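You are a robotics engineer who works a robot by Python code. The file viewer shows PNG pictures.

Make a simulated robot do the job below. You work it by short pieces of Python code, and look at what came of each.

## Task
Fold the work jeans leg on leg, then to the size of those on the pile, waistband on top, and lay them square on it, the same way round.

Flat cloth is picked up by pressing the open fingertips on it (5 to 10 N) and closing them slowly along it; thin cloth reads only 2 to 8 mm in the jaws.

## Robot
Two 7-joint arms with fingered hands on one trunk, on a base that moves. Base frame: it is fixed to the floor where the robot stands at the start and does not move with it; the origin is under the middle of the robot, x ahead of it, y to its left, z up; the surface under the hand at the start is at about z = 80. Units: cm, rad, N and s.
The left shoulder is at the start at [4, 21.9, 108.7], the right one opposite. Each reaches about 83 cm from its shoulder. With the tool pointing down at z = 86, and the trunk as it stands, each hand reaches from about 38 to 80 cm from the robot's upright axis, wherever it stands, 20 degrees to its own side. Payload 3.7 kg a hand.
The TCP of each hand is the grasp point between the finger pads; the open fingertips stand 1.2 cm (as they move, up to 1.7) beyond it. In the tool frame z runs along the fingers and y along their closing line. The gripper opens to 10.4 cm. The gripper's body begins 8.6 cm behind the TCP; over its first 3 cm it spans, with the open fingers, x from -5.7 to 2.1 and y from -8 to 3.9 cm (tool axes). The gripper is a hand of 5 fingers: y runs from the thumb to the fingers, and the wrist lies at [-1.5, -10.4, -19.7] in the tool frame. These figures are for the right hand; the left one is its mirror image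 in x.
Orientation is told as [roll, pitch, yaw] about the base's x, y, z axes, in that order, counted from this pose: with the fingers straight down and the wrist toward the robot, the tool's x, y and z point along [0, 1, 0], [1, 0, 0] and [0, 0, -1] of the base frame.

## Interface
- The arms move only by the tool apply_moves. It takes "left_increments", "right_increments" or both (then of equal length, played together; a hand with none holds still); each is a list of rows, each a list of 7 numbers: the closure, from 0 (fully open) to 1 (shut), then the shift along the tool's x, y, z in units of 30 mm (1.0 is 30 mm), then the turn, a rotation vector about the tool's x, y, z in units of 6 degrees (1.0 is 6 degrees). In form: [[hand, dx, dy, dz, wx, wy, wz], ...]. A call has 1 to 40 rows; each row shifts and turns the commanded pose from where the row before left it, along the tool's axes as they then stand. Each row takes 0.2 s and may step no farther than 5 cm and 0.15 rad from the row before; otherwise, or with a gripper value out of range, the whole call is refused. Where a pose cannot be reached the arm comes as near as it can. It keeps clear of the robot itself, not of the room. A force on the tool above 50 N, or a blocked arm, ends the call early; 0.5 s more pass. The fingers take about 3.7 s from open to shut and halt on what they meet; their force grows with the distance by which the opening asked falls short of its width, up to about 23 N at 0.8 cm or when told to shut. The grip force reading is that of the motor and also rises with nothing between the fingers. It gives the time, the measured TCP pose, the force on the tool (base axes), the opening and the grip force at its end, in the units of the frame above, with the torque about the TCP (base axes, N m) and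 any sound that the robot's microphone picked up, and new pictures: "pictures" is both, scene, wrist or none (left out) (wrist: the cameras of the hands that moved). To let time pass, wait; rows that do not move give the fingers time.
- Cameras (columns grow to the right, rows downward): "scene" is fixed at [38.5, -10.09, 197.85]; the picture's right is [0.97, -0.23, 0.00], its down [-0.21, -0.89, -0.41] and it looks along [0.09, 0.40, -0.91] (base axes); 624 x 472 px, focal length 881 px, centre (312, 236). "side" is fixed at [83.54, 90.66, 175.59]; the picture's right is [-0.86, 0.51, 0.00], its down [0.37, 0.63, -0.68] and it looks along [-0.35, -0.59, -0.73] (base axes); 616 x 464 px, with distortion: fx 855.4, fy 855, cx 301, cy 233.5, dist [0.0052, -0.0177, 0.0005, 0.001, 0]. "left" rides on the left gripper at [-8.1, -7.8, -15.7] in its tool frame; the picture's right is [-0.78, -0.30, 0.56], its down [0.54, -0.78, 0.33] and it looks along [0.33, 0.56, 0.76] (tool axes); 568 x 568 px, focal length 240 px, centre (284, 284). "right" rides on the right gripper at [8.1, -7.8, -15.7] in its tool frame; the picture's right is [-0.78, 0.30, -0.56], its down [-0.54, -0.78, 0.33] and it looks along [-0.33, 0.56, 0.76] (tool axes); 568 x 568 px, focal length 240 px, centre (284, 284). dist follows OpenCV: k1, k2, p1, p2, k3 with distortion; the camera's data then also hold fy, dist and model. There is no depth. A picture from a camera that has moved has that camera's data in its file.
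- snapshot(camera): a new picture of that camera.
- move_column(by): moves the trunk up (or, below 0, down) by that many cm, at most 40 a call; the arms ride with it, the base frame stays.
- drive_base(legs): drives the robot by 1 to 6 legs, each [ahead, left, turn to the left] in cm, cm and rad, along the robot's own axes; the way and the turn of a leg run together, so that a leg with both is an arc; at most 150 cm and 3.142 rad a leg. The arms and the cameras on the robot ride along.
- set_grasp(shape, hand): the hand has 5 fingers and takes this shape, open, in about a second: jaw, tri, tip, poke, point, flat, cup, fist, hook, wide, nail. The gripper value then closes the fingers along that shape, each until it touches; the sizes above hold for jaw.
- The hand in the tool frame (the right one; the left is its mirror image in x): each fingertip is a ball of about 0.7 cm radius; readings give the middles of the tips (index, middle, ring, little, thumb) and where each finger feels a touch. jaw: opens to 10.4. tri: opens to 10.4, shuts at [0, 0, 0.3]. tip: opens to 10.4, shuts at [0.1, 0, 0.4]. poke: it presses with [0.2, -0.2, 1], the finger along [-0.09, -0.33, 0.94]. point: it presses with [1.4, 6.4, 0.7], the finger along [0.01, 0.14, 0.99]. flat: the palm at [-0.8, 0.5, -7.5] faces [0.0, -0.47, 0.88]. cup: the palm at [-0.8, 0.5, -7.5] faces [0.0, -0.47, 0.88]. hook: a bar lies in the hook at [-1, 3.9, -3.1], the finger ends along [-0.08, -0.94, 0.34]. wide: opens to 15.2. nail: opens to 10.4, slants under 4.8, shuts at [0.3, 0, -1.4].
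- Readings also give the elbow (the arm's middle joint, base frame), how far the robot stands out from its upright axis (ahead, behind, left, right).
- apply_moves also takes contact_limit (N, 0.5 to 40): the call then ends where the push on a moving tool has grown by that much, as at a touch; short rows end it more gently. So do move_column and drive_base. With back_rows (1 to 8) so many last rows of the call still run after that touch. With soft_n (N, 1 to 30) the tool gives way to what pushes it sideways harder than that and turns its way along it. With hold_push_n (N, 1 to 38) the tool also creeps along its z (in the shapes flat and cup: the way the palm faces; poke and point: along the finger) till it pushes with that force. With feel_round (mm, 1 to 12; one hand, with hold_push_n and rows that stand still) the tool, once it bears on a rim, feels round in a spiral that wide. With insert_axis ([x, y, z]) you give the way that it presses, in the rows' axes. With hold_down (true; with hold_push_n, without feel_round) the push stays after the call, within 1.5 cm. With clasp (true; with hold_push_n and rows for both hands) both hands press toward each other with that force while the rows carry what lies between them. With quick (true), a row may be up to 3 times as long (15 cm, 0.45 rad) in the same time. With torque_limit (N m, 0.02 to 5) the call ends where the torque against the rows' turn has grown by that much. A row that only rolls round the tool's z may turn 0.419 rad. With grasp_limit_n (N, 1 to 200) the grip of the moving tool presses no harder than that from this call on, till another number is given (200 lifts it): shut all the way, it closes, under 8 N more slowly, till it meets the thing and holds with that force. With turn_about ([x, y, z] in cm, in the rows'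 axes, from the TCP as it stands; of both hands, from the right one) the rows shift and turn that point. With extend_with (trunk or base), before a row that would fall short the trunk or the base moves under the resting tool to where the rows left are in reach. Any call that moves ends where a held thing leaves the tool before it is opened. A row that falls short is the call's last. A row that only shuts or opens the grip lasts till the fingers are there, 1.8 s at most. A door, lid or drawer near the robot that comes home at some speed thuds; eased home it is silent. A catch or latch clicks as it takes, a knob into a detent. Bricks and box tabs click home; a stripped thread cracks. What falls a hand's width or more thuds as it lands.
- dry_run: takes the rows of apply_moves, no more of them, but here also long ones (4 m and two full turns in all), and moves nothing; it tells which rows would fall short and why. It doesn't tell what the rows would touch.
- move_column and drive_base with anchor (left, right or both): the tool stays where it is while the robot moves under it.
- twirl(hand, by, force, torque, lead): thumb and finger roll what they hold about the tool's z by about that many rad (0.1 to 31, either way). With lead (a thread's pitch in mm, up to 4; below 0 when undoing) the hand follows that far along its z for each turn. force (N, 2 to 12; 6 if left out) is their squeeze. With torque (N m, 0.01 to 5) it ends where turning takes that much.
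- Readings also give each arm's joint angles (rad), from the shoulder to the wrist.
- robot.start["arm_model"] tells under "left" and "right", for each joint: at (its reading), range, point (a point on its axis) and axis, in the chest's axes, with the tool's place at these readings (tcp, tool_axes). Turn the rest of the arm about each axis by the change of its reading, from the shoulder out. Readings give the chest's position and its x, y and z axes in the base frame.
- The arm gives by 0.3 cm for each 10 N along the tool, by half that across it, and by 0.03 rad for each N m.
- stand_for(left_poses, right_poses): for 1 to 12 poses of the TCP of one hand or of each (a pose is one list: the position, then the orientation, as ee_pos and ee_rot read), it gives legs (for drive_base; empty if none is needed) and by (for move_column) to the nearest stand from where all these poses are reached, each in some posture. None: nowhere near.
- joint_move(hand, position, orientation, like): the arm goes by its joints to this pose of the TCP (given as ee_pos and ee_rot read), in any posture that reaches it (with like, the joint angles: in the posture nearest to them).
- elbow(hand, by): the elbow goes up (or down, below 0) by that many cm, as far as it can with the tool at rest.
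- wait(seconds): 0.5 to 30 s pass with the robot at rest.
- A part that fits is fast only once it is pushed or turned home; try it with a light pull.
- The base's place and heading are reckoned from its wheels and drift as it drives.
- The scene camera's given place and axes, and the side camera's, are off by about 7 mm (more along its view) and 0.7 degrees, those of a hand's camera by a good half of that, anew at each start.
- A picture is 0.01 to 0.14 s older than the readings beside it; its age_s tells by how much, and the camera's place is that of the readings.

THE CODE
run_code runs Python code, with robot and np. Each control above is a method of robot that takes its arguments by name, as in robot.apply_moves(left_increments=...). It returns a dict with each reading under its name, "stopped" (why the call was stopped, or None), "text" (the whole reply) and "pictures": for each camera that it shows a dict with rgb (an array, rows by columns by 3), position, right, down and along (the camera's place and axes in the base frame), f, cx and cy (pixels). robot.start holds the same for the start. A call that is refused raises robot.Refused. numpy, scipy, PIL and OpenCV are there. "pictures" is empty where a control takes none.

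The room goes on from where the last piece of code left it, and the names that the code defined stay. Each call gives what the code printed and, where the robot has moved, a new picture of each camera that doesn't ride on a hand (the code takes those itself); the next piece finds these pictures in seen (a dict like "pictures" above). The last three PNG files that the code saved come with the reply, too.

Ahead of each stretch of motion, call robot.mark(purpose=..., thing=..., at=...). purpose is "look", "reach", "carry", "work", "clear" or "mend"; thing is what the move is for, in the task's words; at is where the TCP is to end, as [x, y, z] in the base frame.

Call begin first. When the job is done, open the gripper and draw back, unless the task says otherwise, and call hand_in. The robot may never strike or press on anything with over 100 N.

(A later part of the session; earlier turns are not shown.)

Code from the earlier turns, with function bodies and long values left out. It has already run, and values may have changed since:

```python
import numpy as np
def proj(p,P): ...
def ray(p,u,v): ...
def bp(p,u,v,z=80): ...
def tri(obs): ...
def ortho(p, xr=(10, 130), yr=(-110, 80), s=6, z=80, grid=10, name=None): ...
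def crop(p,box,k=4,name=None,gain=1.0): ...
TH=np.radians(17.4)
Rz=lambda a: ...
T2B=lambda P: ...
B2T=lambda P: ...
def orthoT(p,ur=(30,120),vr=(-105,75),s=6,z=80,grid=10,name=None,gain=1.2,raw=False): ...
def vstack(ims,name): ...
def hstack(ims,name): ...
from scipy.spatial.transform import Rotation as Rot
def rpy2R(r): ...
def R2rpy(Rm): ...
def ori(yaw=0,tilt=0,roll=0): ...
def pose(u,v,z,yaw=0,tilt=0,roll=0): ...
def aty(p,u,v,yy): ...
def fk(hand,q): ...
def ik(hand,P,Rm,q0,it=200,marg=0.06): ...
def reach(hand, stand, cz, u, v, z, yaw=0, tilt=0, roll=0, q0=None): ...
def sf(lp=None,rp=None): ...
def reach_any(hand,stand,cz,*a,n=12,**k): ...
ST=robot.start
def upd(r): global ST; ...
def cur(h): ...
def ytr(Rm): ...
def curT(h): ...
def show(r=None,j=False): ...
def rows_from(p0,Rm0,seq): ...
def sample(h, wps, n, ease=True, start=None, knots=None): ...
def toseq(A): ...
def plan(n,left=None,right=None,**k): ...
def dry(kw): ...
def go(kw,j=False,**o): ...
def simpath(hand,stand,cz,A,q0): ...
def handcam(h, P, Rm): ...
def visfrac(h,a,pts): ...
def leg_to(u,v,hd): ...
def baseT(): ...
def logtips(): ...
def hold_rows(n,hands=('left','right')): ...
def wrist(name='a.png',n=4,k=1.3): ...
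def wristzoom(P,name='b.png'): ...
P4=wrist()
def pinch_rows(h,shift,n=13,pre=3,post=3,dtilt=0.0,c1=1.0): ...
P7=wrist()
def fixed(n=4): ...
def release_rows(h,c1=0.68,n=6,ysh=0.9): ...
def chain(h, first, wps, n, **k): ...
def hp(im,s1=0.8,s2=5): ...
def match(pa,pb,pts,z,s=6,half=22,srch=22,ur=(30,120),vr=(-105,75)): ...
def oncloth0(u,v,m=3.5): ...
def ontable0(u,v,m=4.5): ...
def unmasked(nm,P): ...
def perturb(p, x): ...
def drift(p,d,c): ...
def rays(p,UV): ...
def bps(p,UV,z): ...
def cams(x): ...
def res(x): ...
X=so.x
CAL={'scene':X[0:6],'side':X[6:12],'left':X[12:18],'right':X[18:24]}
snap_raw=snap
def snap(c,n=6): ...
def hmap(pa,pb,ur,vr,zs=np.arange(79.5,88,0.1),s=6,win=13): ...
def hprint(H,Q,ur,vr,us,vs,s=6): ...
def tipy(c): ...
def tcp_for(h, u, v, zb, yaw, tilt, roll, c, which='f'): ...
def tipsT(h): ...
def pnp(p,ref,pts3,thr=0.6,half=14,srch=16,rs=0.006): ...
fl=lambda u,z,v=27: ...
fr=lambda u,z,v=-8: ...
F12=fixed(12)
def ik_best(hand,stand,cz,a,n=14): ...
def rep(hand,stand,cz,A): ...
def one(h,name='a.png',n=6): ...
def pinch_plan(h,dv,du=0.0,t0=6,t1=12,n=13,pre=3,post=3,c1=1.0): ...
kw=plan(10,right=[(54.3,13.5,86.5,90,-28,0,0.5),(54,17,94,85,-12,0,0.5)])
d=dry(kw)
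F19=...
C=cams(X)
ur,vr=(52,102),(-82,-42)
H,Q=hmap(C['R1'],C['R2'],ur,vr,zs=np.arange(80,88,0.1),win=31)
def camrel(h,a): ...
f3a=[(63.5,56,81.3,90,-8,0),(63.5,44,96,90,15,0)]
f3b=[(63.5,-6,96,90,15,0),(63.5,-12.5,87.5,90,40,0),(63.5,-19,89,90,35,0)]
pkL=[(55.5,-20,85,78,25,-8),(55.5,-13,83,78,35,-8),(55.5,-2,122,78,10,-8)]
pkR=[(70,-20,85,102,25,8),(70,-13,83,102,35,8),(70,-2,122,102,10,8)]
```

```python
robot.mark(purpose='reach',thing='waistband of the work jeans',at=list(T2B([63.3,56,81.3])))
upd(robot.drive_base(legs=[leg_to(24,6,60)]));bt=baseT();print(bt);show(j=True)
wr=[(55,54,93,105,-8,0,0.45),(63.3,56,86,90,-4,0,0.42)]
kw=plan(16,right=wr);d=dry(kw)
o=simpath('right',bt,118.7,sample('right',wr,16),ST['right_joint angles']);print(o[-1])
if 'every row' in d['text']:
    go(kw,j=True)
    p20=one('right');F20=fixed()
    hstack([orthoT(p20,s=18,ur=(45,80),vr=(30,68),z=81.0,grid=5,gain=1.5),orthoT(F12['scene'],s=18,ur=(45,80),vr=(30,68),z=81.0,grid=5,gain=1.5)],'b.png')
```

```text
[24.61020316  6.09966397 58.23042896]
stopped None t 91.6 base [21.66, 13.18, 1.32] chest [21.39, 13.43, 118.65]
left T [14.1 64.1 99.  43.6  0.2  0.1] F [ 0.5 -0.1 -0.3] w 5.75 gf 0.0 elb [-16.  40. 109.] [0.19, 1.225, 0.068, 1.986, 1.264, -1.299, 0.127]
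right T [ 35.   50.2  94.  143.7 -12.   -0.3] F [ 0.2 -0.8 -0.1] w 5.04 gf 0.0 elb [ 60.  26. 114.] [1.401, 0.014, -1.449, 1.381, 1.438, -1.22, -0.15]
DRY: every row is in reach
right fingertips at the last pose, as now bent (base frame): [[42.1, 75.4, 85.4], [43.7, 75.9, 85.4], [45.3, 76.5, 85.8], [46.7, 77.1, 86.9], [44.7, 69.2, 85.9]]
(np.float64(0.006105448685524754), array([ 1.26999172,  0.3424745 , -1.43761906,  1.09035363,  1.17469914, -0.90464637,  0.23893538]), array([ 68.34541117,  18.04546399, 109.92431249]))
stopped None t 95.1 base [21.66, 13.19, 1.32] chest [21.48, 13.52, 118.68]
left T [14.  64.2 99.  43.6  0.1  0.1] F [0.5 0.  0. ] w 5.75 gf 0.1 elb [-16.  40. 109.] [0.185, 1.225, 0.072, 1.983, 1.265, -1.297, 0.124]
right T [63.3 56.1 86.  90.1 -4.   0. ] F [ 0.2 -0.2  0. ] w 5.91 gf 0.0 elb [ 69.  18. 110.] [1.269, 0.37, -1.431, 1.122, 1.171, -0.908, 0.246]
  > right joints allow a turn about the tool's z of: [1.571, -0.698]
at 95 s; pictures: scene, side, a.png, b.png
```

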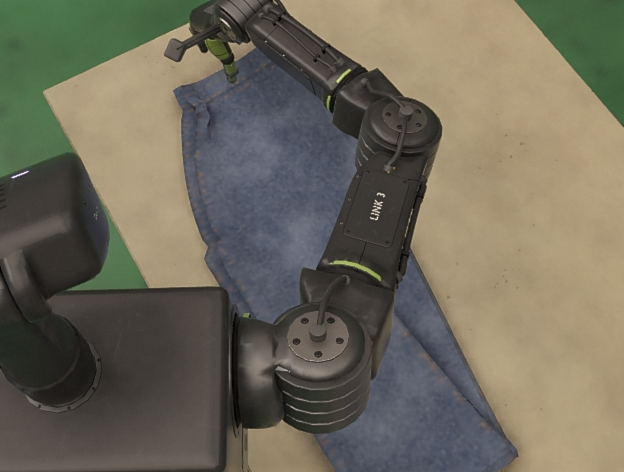

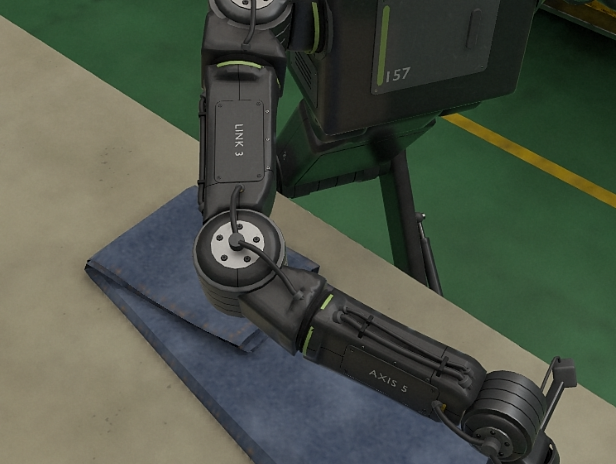

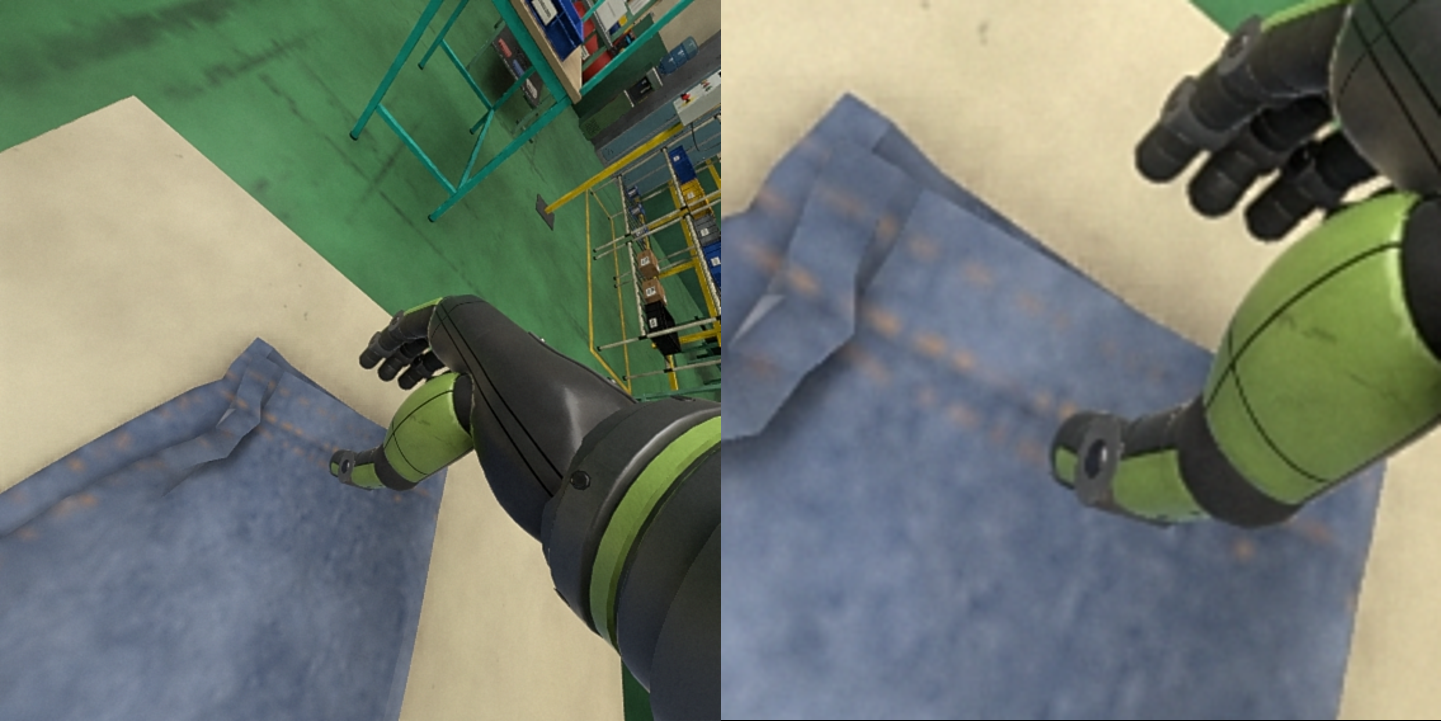

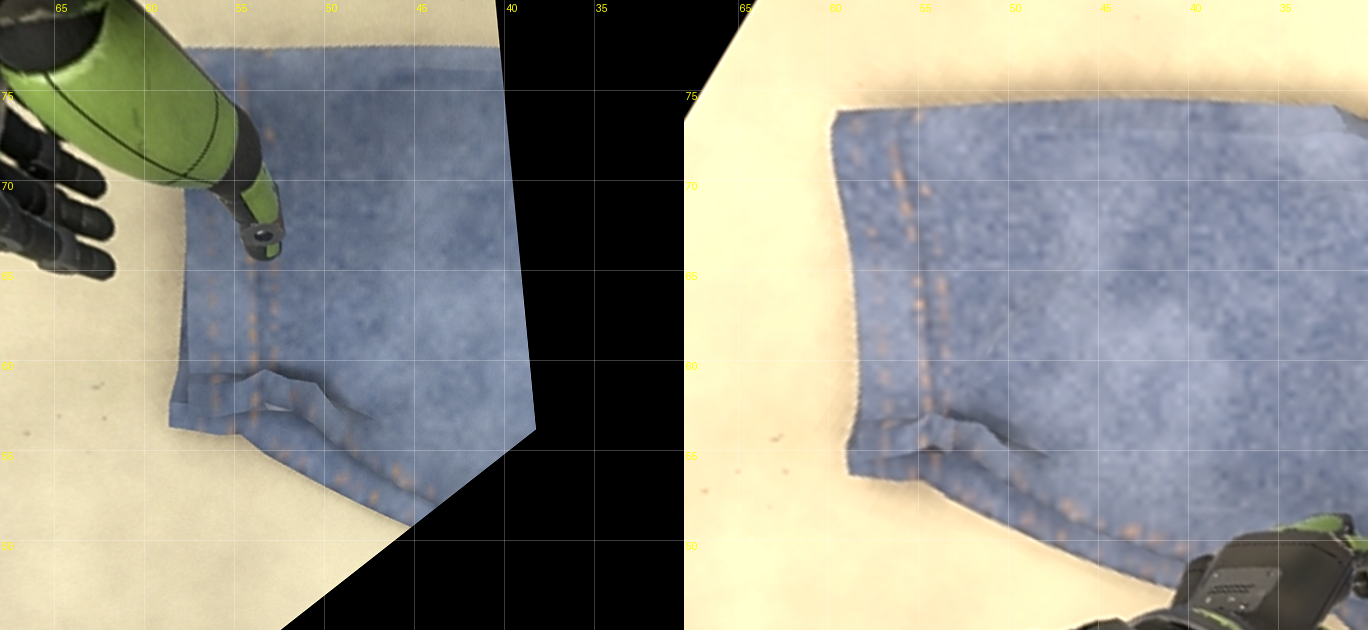

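```python
DR=np.zeros(3)
def tru(P): return np.asarray(P,float)@Rz(DR[2]).T+np.r_[DR[:2],0]
def told(P): return (np.asarray(P,float)-np.r_[DR[:2],0])@Rz(DR[2])
def cur(h): return tru(ST[h+'_ee_pos']),Rz(DR[2])@rpy2R(ST[h+'_ee_rot'])
def pose(u,v,z,yaw=0,tilt=0,roll=0):
    return list(map(float,told(T2B([u,v,z]))))+list(map(float,R2rpy(Rz(-DR[2])@ori(yaw,tilt,roll))))
def baseT():
    x,y,h=ST['robot x, y, heading']; return np.r_[B2T(tru([x,y,0]))[:2],np.degrees(h+DR[2]-TH)]
def leg_to(u,v,hd):
    b=baseT();th=np.radians(hd-b[2]);d=Rz(-np.radians(b[2]))[:2,:2]@(np.array([u,v])-b[:2])
    if abs(th)>1e-4:
        V=np.array([[np.sin(th),-(1-np.cos(th))],[1-np.cos(th),np.sin(th)]])/th; d=np.linalg.solve(V,d)
    return [float(d[0]),float(d[1]),float(th)]
def snap(c,n=6):
    p=perturb(snap_raw(c,n),CAL[c])
    return drift(p,DR,np.zeros(3)) if c in('left','right') else p
def show(r=None,j=False):
    r=r or ST
    print('stopped',r['stopped'],'t',r['clock'],'base',baseT().round(1),'chest z',r['chest position'][2])
    for h in ('left','right'):
        print(h,'T',curT(h).round(1),'F',B2T(r[h+'_ft_force']).round(1),'w',r[h+'_grip_width'],'gf',r[h+'_gripper_force'],'elb',B2T(tru(r[h+'_elbow'])).round(0), r[h+'_joint angles'] if j else '')
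    keys=('clock','left_','right_','trunk travel','robot x','stands out','chest ','left joints','right joints')
    for l in r['text'].split('\n'):
        if not l.startswith(keys) or 'touch' in l: print('  >',l)
def mark(purpose,thing,at): robot.mark(purpose=purpose,thing=thing,at=[round(float(x),1) for x in told(T2B(at[:3]))])
def adddrift(du,dv,dth,about):
    # true_new = rotate by dth about table point 'about', then shift
    global DR
    c=T2B([*about,0]);t=Rz(dth)@(np.r_[DR[:2],0]-c)+c+T2B([du,dv,0]);DR=np.r_[t[:2],DR[2]+dth]
def camfix(p,q):
    # drift that takes camera p to camera q
    M=np.c_[q['right'],q['down'],q['along']]@np.c_[p['right'],p['down'],p['along']].T
    rv=Rot.from_matrix(M).as_rotvec();d=B2T(q['position']-p['position'])
    print('shift',d.round(2),'rot (u,v,z) deg',np.degrees(B2T(rv)).round(2));return d,rv[2]
pl=snap('left');pr=snap('right',10)
pr_=drift(pr,np.r_[T2B([-2.8,0.3,0])[:2],0],pr['position'])
g=[(u,v,81.4) for u in np.arange(55,68,1.5) for v in np.arange(38,56,1.5) if not(v>46 and u<59)]
q=pnp(pr_,F12['scene'],g,rs=0.03);camfix(pr,q)
hstack([orthoT(pl,s=8,ur=(25,115),vr=(10,80),z=80.2,grid=5),orthoT(pr,s=8,ur=(25,115),vr=(10,80),z=80.2,grid=5)],'a.png')
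orthoT(F12['scene'],s=8,ur=(25,115),vr=(10,80),z=80.2,grid=5,name='b.png');
```

```text
n 46 med 0.99 shift [ 1.58 -0.49  1.02] rot [ 3.25 -2.68 -0.36]
shift [-1.22 -0.19  1.02] rot (u,v,z) deg [0.96 3.06 2.77]
at 95 s; pictures: a.png, b.png
```

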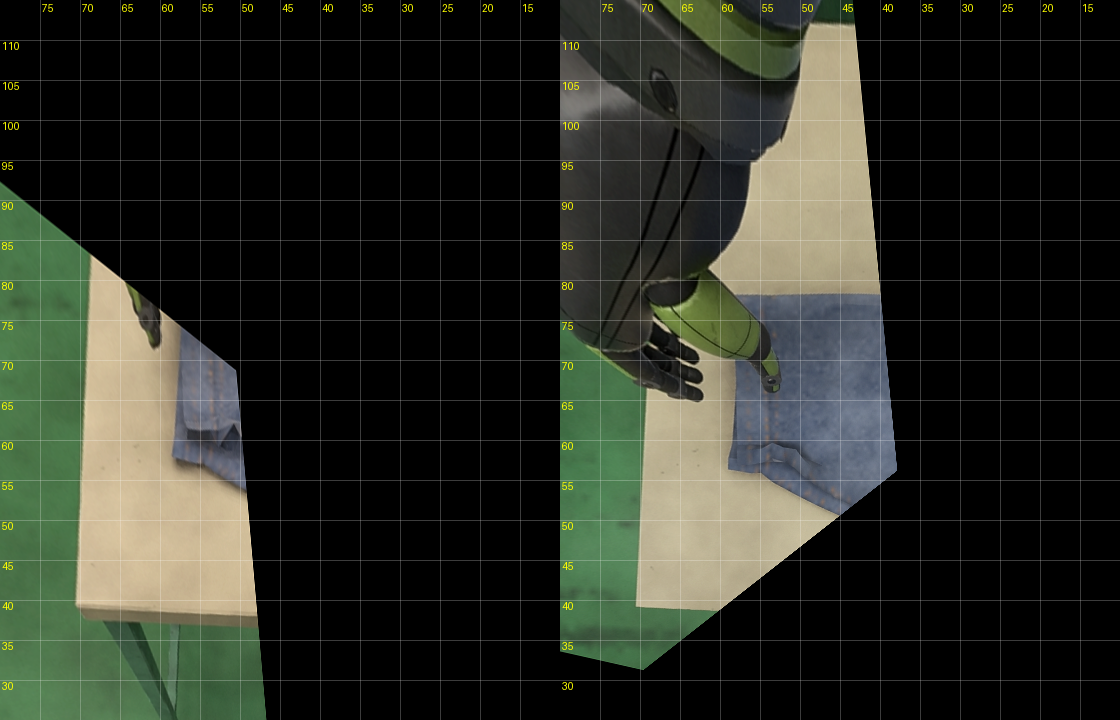

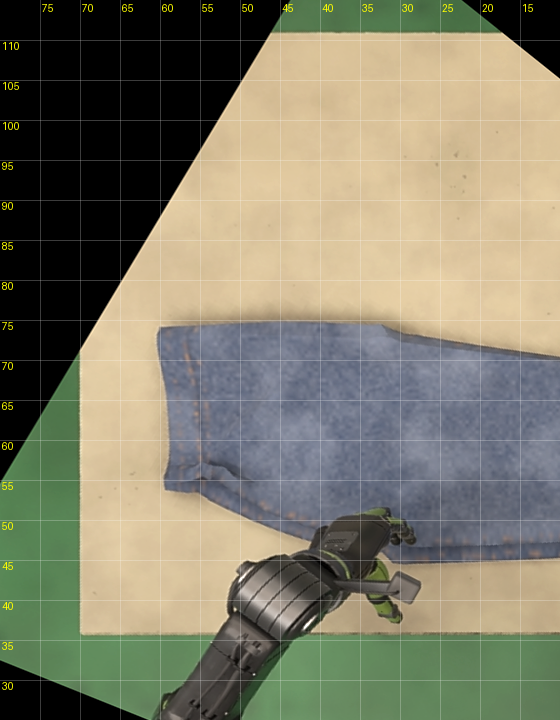

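```python
adddrift(-3.4,-0.4,np.radians(2.55),(39.3,70.55));show()
go(plan(7,right=[(63.0,56.3,84.0,90,-4,0,0.42),(63.2,56.3,82.2,90,-4,0,0.42)]),contact_limit=5)
go(hold_rows(6,('right',)),hold_push_n=7)
p21=one('right');print(tipsT('right').round(2))
orthoT(p21,s=18,ur=(45,80),vr=(38,68),z=80.8,grid=5,gain=1.5,name='b.png');
```

```text
stopped None t 95.1 base [24.1  5.1 60.8] chest z 118.68
left T [10.9 62.7 99.  46.2  0.1  0.1] F [0.5 0.  0. ] w 5.75 gf 0.1 elb [-18.  37. 109.] 
right T [60.6 56.8 86.  92.6 -4.   0. ] F [ 0.2 -0.2  0. ] w 5.91 gf 0.0 elb [ 68.  19. 110.] 
stopped None t 97.7 base [24.1  5.1 60.8] chest z 118.68
left T [10.9 62.7 99.  46.2  0.1  0.1] F [ 0.5  0.  -0.1] w 5.75 gf 0.1 elb [-18.  37. 109.] 
right T [63.1 56.3 82.2 90.1 -4.3  0. ] F [-0.2 -0.3  0.2] w 5.91 gf 0.0 elb [ 67.  18. 108.] 
stopped None t 99.4 base [24.1  5.1 60.8] chest z 118.67
left T [10.9 62.7 99.  46.2  0.1  0.1] F [ 0.4  0.1 -0.1] w 5.75 gf 0.0 elb [-17.  37. 109.] 
right T [63.1 56.3 81.4 90.1 -3.6  0.1] F [-0.4 -0.8  6.6] w 5.95 gf 0.1 elb [ 67.  18. 108.] 
  > right_touch: [[1.08, 3.99, 1.17], [-0.67, 3.71, 1.18], -, -, -]
[[62.56 59.79 80.83]
 [64.31 59.99 80.84]
 [65.86 60.05 81.17]
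 [67.42 60.34 82.37]
 [63.1  52.58 81.33]]
at 99 s; pictures: scene, side, a.png, b.png
```

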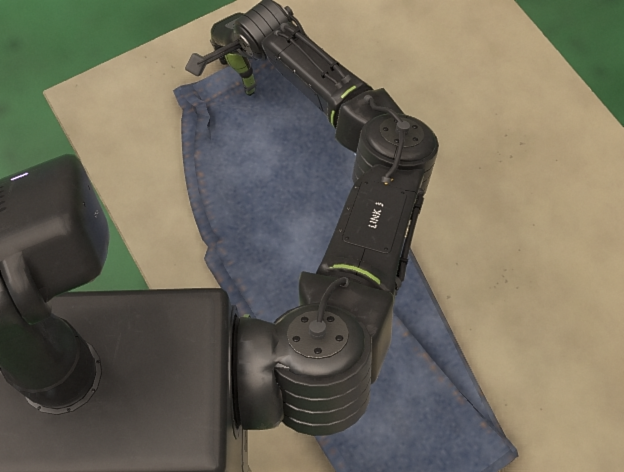

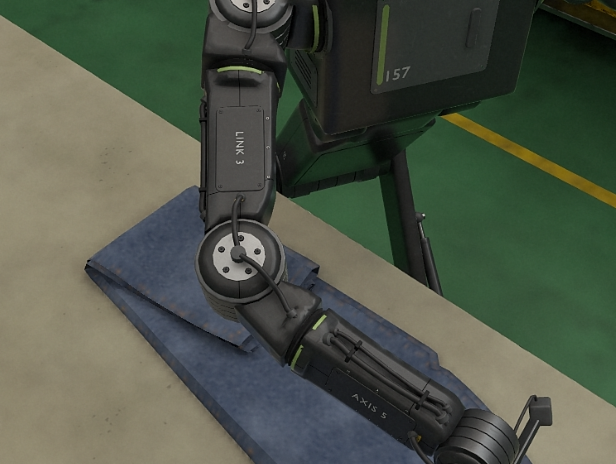

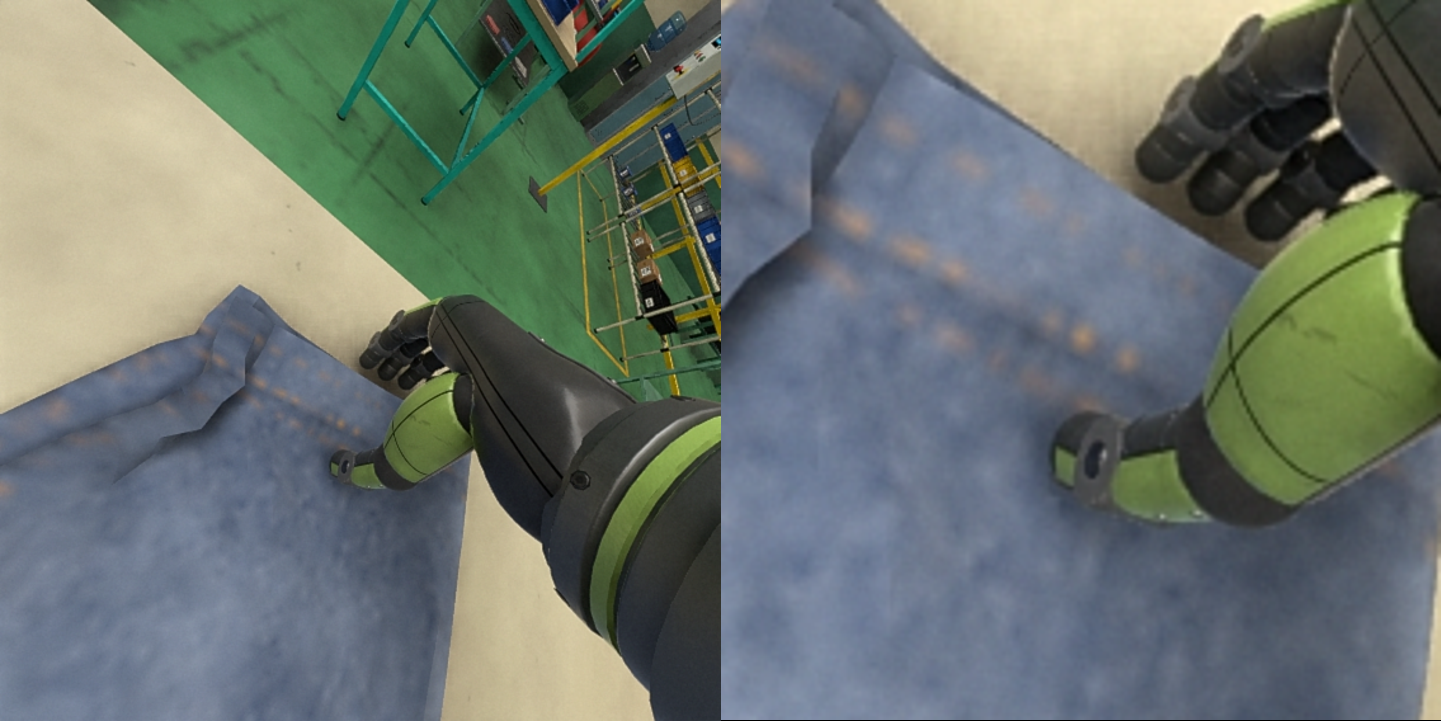

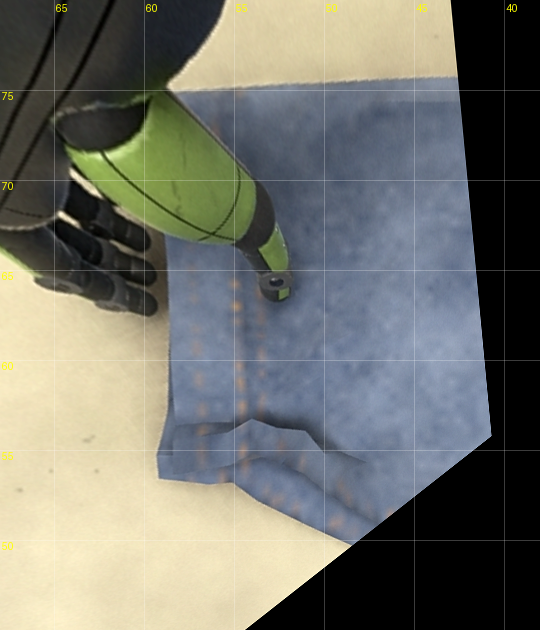

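```python
mark('work','pinch the waistband of the work jeans',[63.1,53.9,81.4])
go(plan(0,right=pinch_plan('right',-2.4,t0=-3,t1=-8,pre=1)),hold_push_n=7,grasp_limit_n=14)
p22=one('right','b.png');print(tipsT('right').round(2))
if ST['right_grip_width']>0.6:
    mark('work','fold the waist third of the work jeans over',[63.1,-12.5,87.5])
    kw=plan(10,right=[(63.1,52,86,90,-2,0,1),(63.1,42.5,95.5,90,15,0,1)]);d=dry(kw)
    if 'every row' in d['text']:
        go(kw,j=True);p23=one('right')
```

```text
stopped None t 103.2 base [24.1  5.1 60.8] chest z 118.67
left T [10.9 62.7 99.  46.2  0.1  0.1] F [ 0.4 -0.   0. ] w 5.75 gf 0.1 elb [-17.  37. 109.] 
right T [63.2 54.1 81.4 90.2 -8.1 -0.1] F [0.6 1.6 8.1] w 1.32 gf 13.9 elb [ 68.  18. 108.] 
[[62.55 55.34 80.85]
 [64.25 55.42 80.9 ]
 [65.86 55.11 81.31]
 [67.34 55.44 82.48]
 [63.2  53.23 81.5 ]]
DRY: every row is in reach
right fingertips at the last pose, as now bent (base frame): [[48.9, 60.3, 95.0], [50.6, 60.8, 95.1], [52.2, 60.8, 95.3], [53.7, 60.9, 96.5], [50.1, 58.3, 94.7]]
stopped None t 105.6 base [24.1  5.1 60.8] chest z 118.69
left T [11.  62.7 99.  46.2  0.1  0.1] F [ 0.4 -0.4  0.1] w 5.75 gf 0.1 elb [-17.  37. 109.] [0.19, 1.223, 0.066, 1.977, 1.265, -1.297, 0.12]
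right T [63.1 42.3 95.  89.7 14.5 -0. ] F [-0.4  0.7 -1.9] w 0.85 gf 13.9 elb [ 76.   0. 112.] [1.136, 1.025, -1.285, 2.033, 0.817, -0.817, 0.682]
at 106 s; pictures: scene, side, b.png, a.png
```

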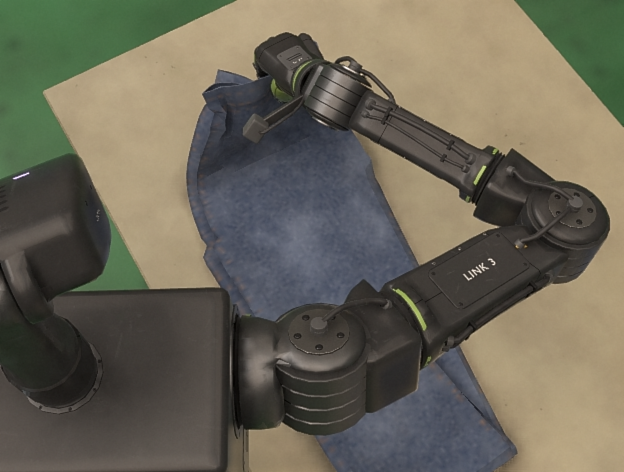

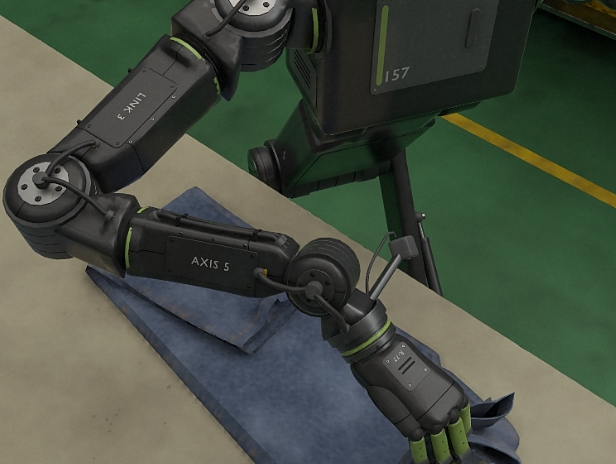

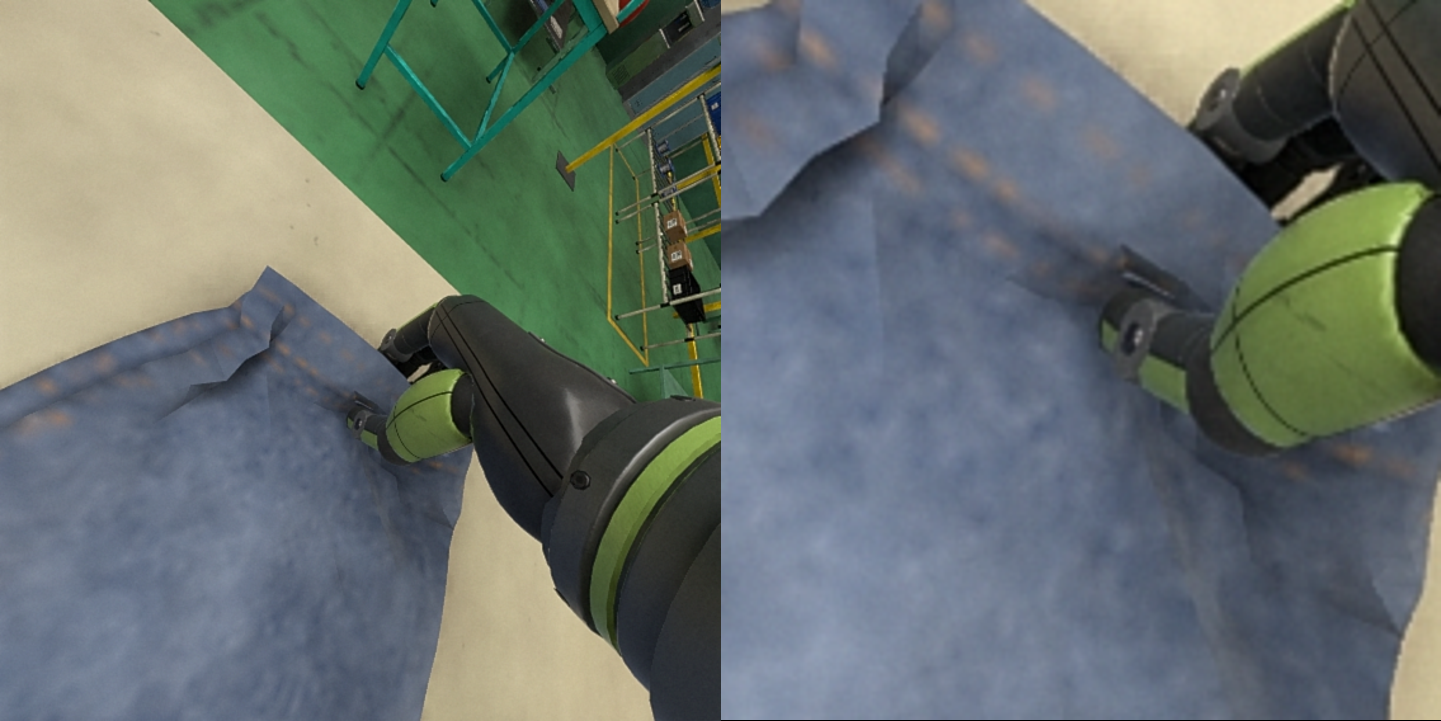

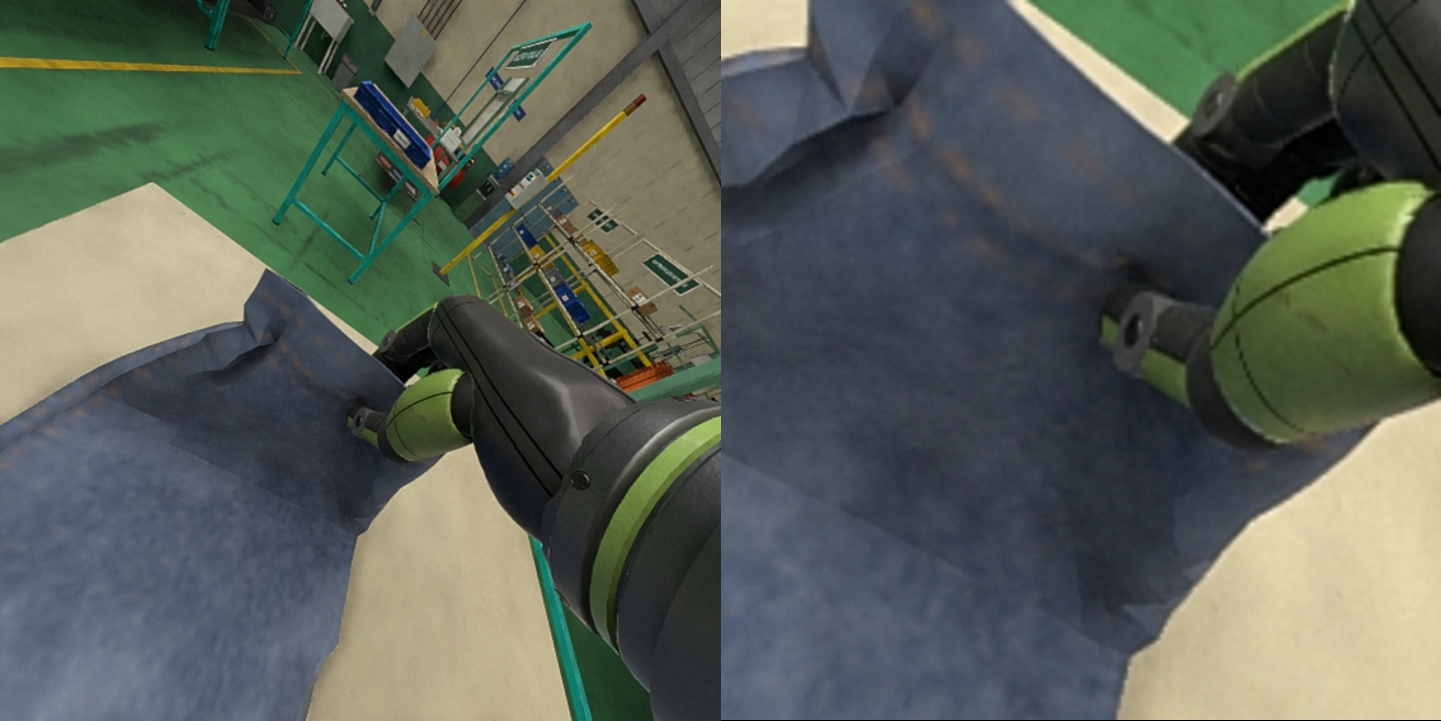

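```python
b=baseT()
upd(robot.drive_base(legs=[leg_to(b[0],b[1]-45,b[2])]));show(j=True)
p24=one('right');F24=fixed()
vstack([orthoT(F24['scene'],s=11,ur=(38,80),vr=(-50,65),z=82,grid=5,gain=1.4),orthoT(F24['side'],s=11,ur=(38,80),vr=(-50,65),z=82,grid=5,gain=1.8)],'b.png')
orthoT(p24,s=14,ur=(30,85),vr=(-30,25),z=82.3,grid=5,gain=1.5,name='c.png');
```

```text
stopped None t 109.5 base [ 24.1 -39.7  60.8] chest z 118.68
left T [11.2 17.4 99.  45.8  0.1  0.1] F [0.6 0.2 0.3] w 5.75 gf 0.1 elb [-18.  -8. 109.] [0.188, 1.225, 0.066, 1.979, 1.265, -1.297, 0.12]
right T [63.2 -3.2 95.1 89.4 14.8  0.2] F [-0.2  0.9 -1.9] w 0.83 gf 14.3 elb [ 76. -46. 112.] [1.133, 1.026, -1.285, 2.033, 0.813, -0.808, 0.682]
at 110 s; pictures: scene, side, a.png, b.png, c.png
```

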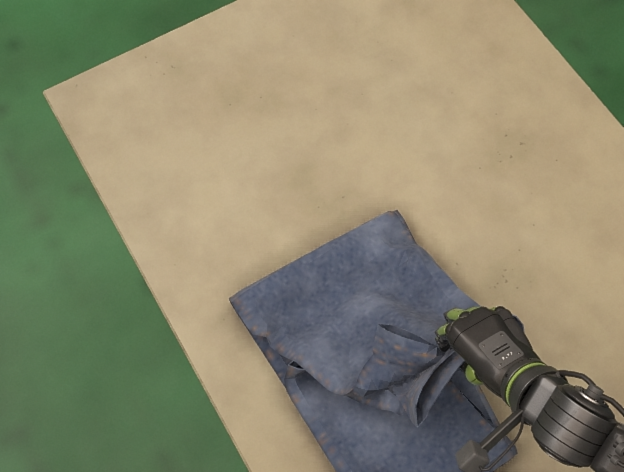

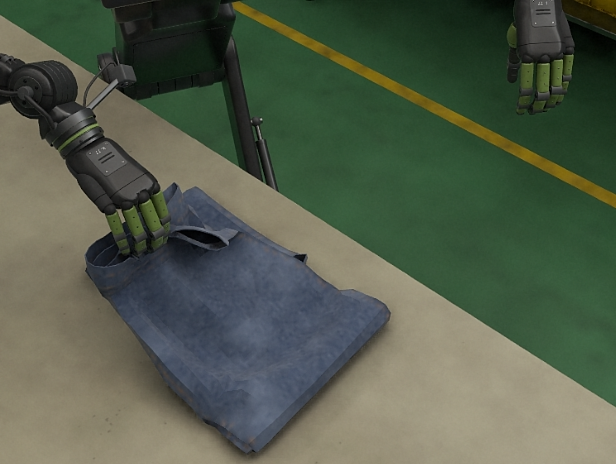

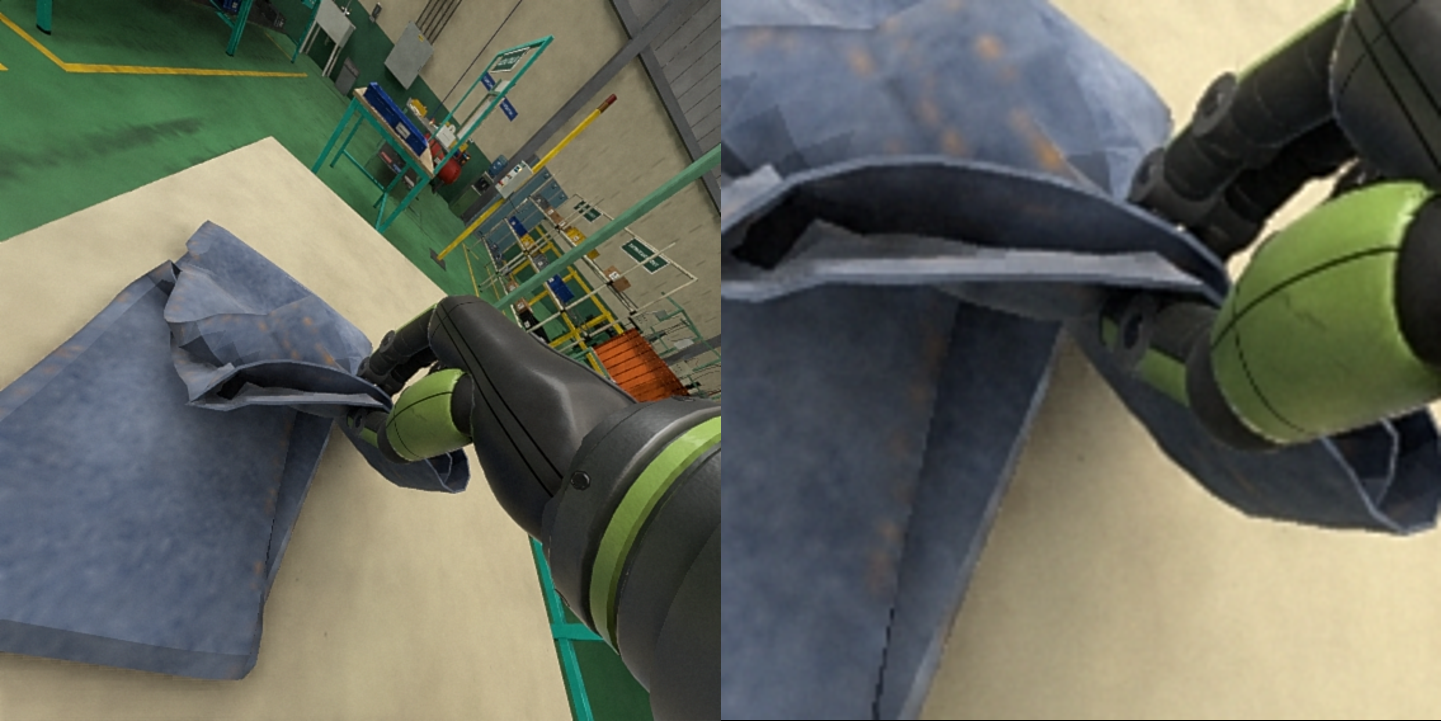

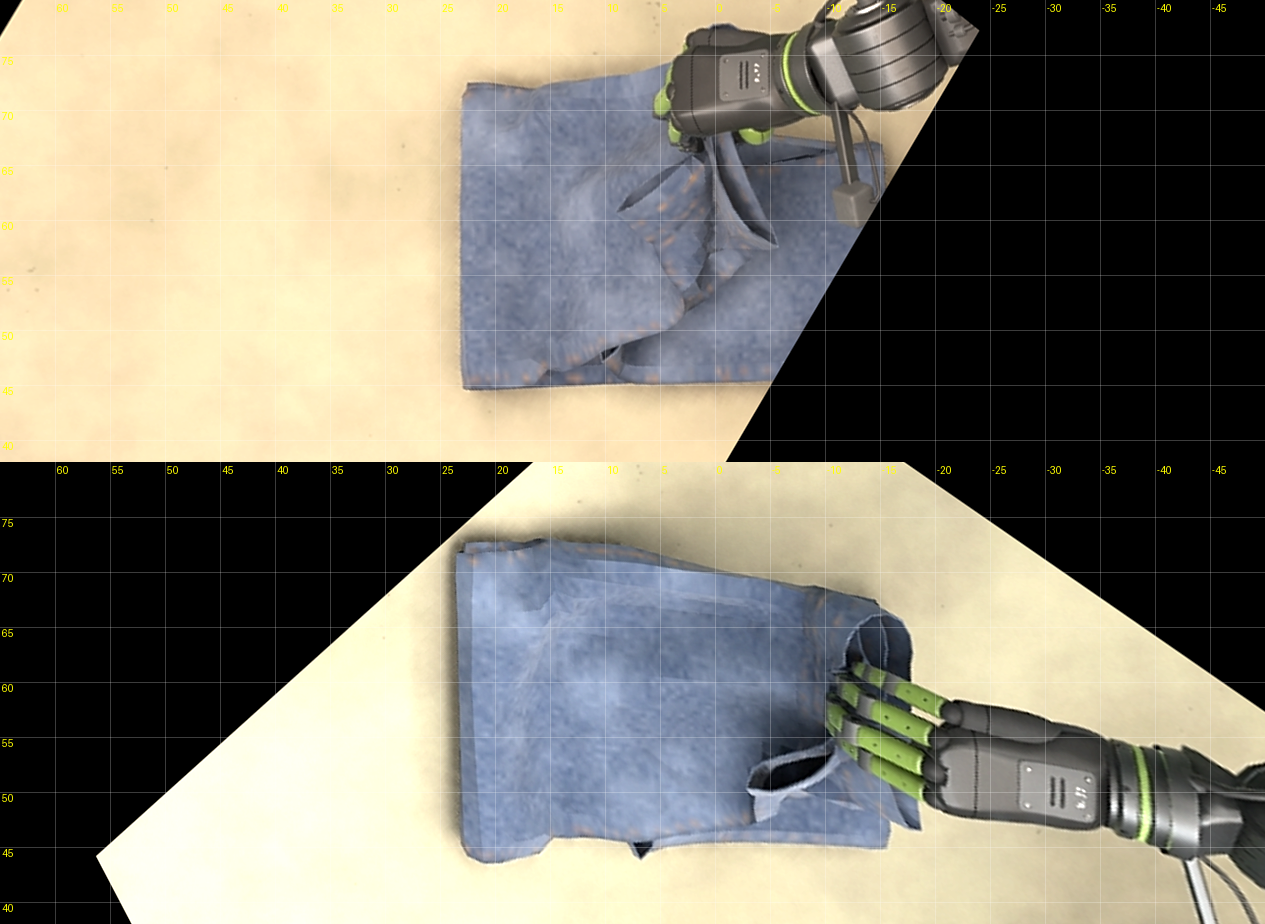

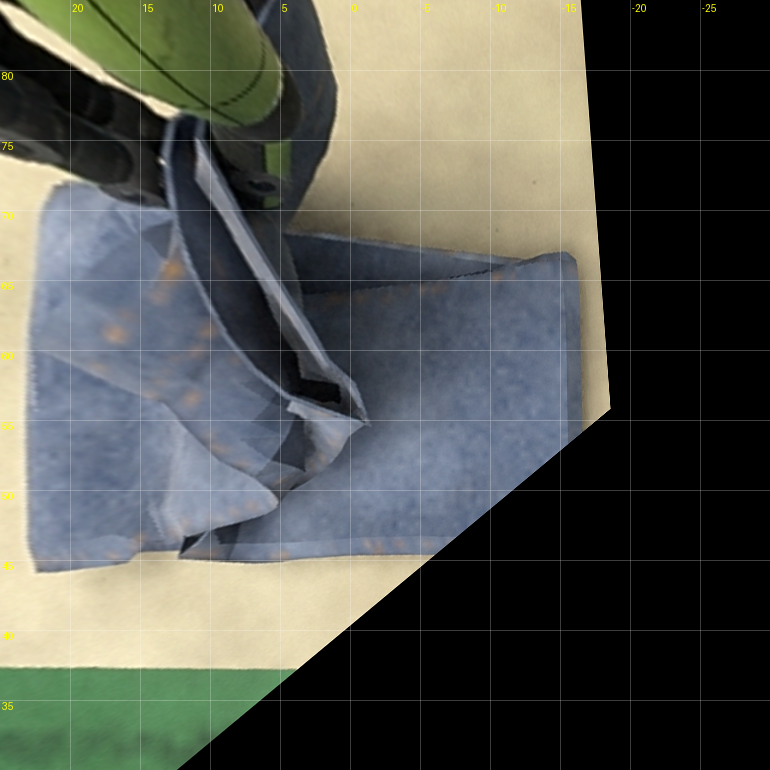

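```python
adddrift(0,0.6,0,(60,0))
kw=plan(11,right=[(63.1,-8,91,90,30,0,1),(63.1,-11.2,86.2,90,42,0,1)]);d=dry(kw)
o=simpath('right',baseT(),118.7,sample('right',[(63.1,-8,91,90,30,0,1),(63.1,-11.2,86.2,90,42,0,1)],11),ST['right_joint angles']);print(o[-1])
if 'every row' in d['text']:
    go(kw,j=True);p25=one('right');F25=fixed()
    vstack([orthoT(F25['scene'],s=11,ur=(38,80),vr=(-50,35),z=83,grid=5,gain=1.4),orthoT(F25['side'],s=11,ur=(38,80),vr=(-50,35),z=83,grid=5,gain=1.8)],'b.png')
```

```text
DRY: every row is in reach
right fingertips at the last pose, as now bent (base frame): [[62.8, 7.8, 86.7], [64.5, 8.3, 86.7], [66.3, 8.1, 86.6], [67.9, 7.8, 87.6], [63.9, 6.3, 85.6]]
(np.float64(0.010601525208420537), array([-0.15660176,  1.02741595, -0.47018065,  2.07344815, -0.89123841, -0.17275842,  1.69909583]), array([ 68.15024535, -60.2828766 , 101.42356877]))
stopped None t 112.1 base [ 24.1 -39.2  60.8] chest z 118.67
left T [11.2 18.  99.  45.8  0.1  0.1] F [0.5 0.2 0.3] w 5.75 gf 0.0 elb [-17.  -7. 109.] [0.192, 1.223, 0.063, 1.977, 1.265, -1.297, 0.12]
right T [ 63.1 -11.2  86.2  89.8  41.9   0.2] F [-0.8  1.7 -1.6] w 0.83 gf 14.0 elb [ 67. -61. 101.] [-0.166, 1.009, -0.438, 2.065, -0.796, -0.147, 1.602]
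at 112 s; pictures: scene, side, a.png, b.png
```

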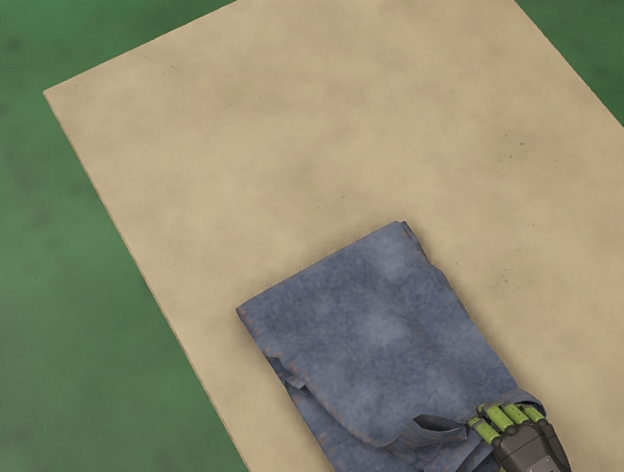

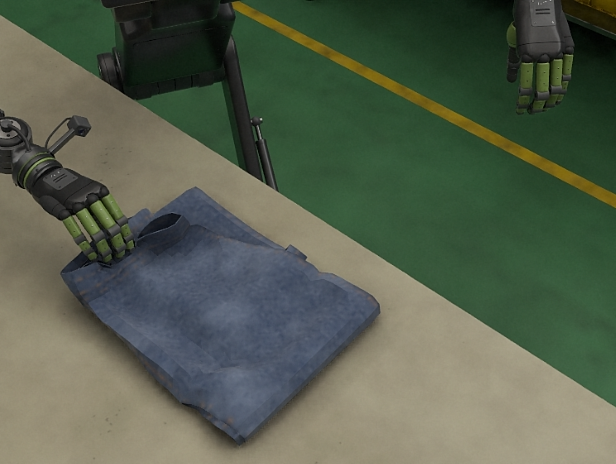

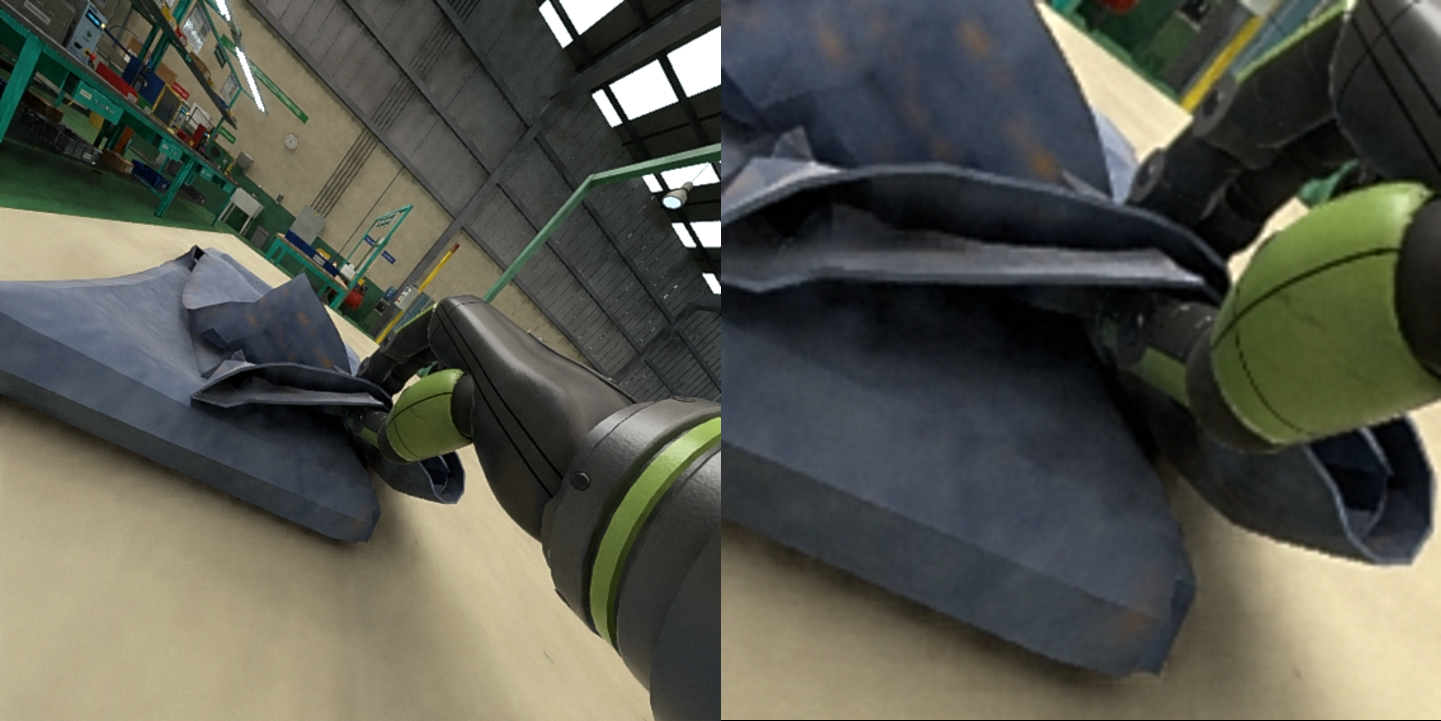

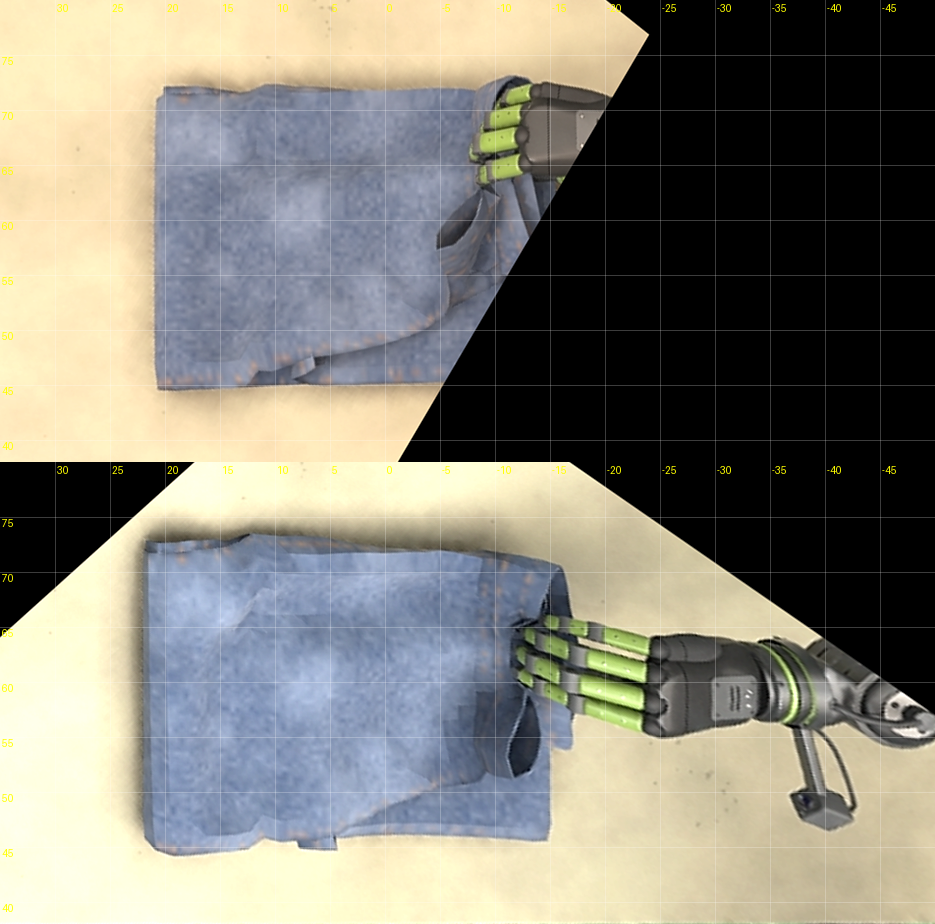

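```python
mark('clear','waistband of the work jeans',[66,-23,88])
go(plan(8,right=[(63.1,-11.9,86.2,90,40,0,0.55)],ease=False));print(tipsT('right').round(1))
p26=one('right','b.png')
kw=plan(9,right=[(63.1,-17,85.8,90,33,0,0.55),(63.3,-22.5,86.5,90,28,0,0.5)]);d=dry(kw)
if 'every row' in d['text']:
    go(kw,j=True);p27=one('right');F27=fixed()
    vstack([orthoT(F27['scene'],s=11,ur=(38,80),vr=(-50,35),z=83,grid=5,gain=1.4),orthoT(F27['side'],s=11,ur=(38,80),vr=(-50,35),z=83,grid=5,gain=1.8)],'c.png')
```

```text
stopped None t 114.6 base [ 24.1 -39.2  60.8] chest z 118.67
left T [11.2 18.  99.  45.8  0.1  0.1] F [0.5 0.4 0.2] w 5.75 gf 0.0 elb [-17.  -7. 109.] 
right T [ 63.1 -11.9  86.2  90.1  40.    0. ] F [-0.6  0.6 -0.7] w 4.65 gf 0.1 elb [ 69. -61. 103.] 
[[ 62.6  -9.4  87.8]
 [ 64.1  -9.2  87.8]
 [ 65.9  -9.5  88.2]
 [ 67.3 -10.1  89.1]
 [ 63.1 -14.2  83.8]]
DRY: every row is in reach
right fingertips at the last pose, as now bent (base frame): [[65.5, -1.4, 87.5], [67.1, -0.9, 87.5], [68.8, -0.7, 87.9], [70.3, -0.7, 89.0], [67.5, -6.6, 84.6]]
stopped None t 117.6 base [ 24.1 -39.2  60.8] chest z 118.66
left T [11.2 17.9 99.  45.8  0.1  0.1] F [ 0.5 -0.1  0.2] w 5.75 gf 0.0 elb [-17.  -7. 109.] [0.194, 1.223, 0.063, 1.977, 1.265, -1.297, 0.12]
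right T [ 63.3 -22.5  86.4  90.1  28.3  -0.4] F [-0.8  0.5 -0.6] w 5.1 gf 0.0 elb [ 70. -66. 114.] [-1.052, 1.368, 0.229, 2.306, -0.901, -0.262, 1.89]
at 118 s; pictures: scene, side, b.png, a.png, c.png
```

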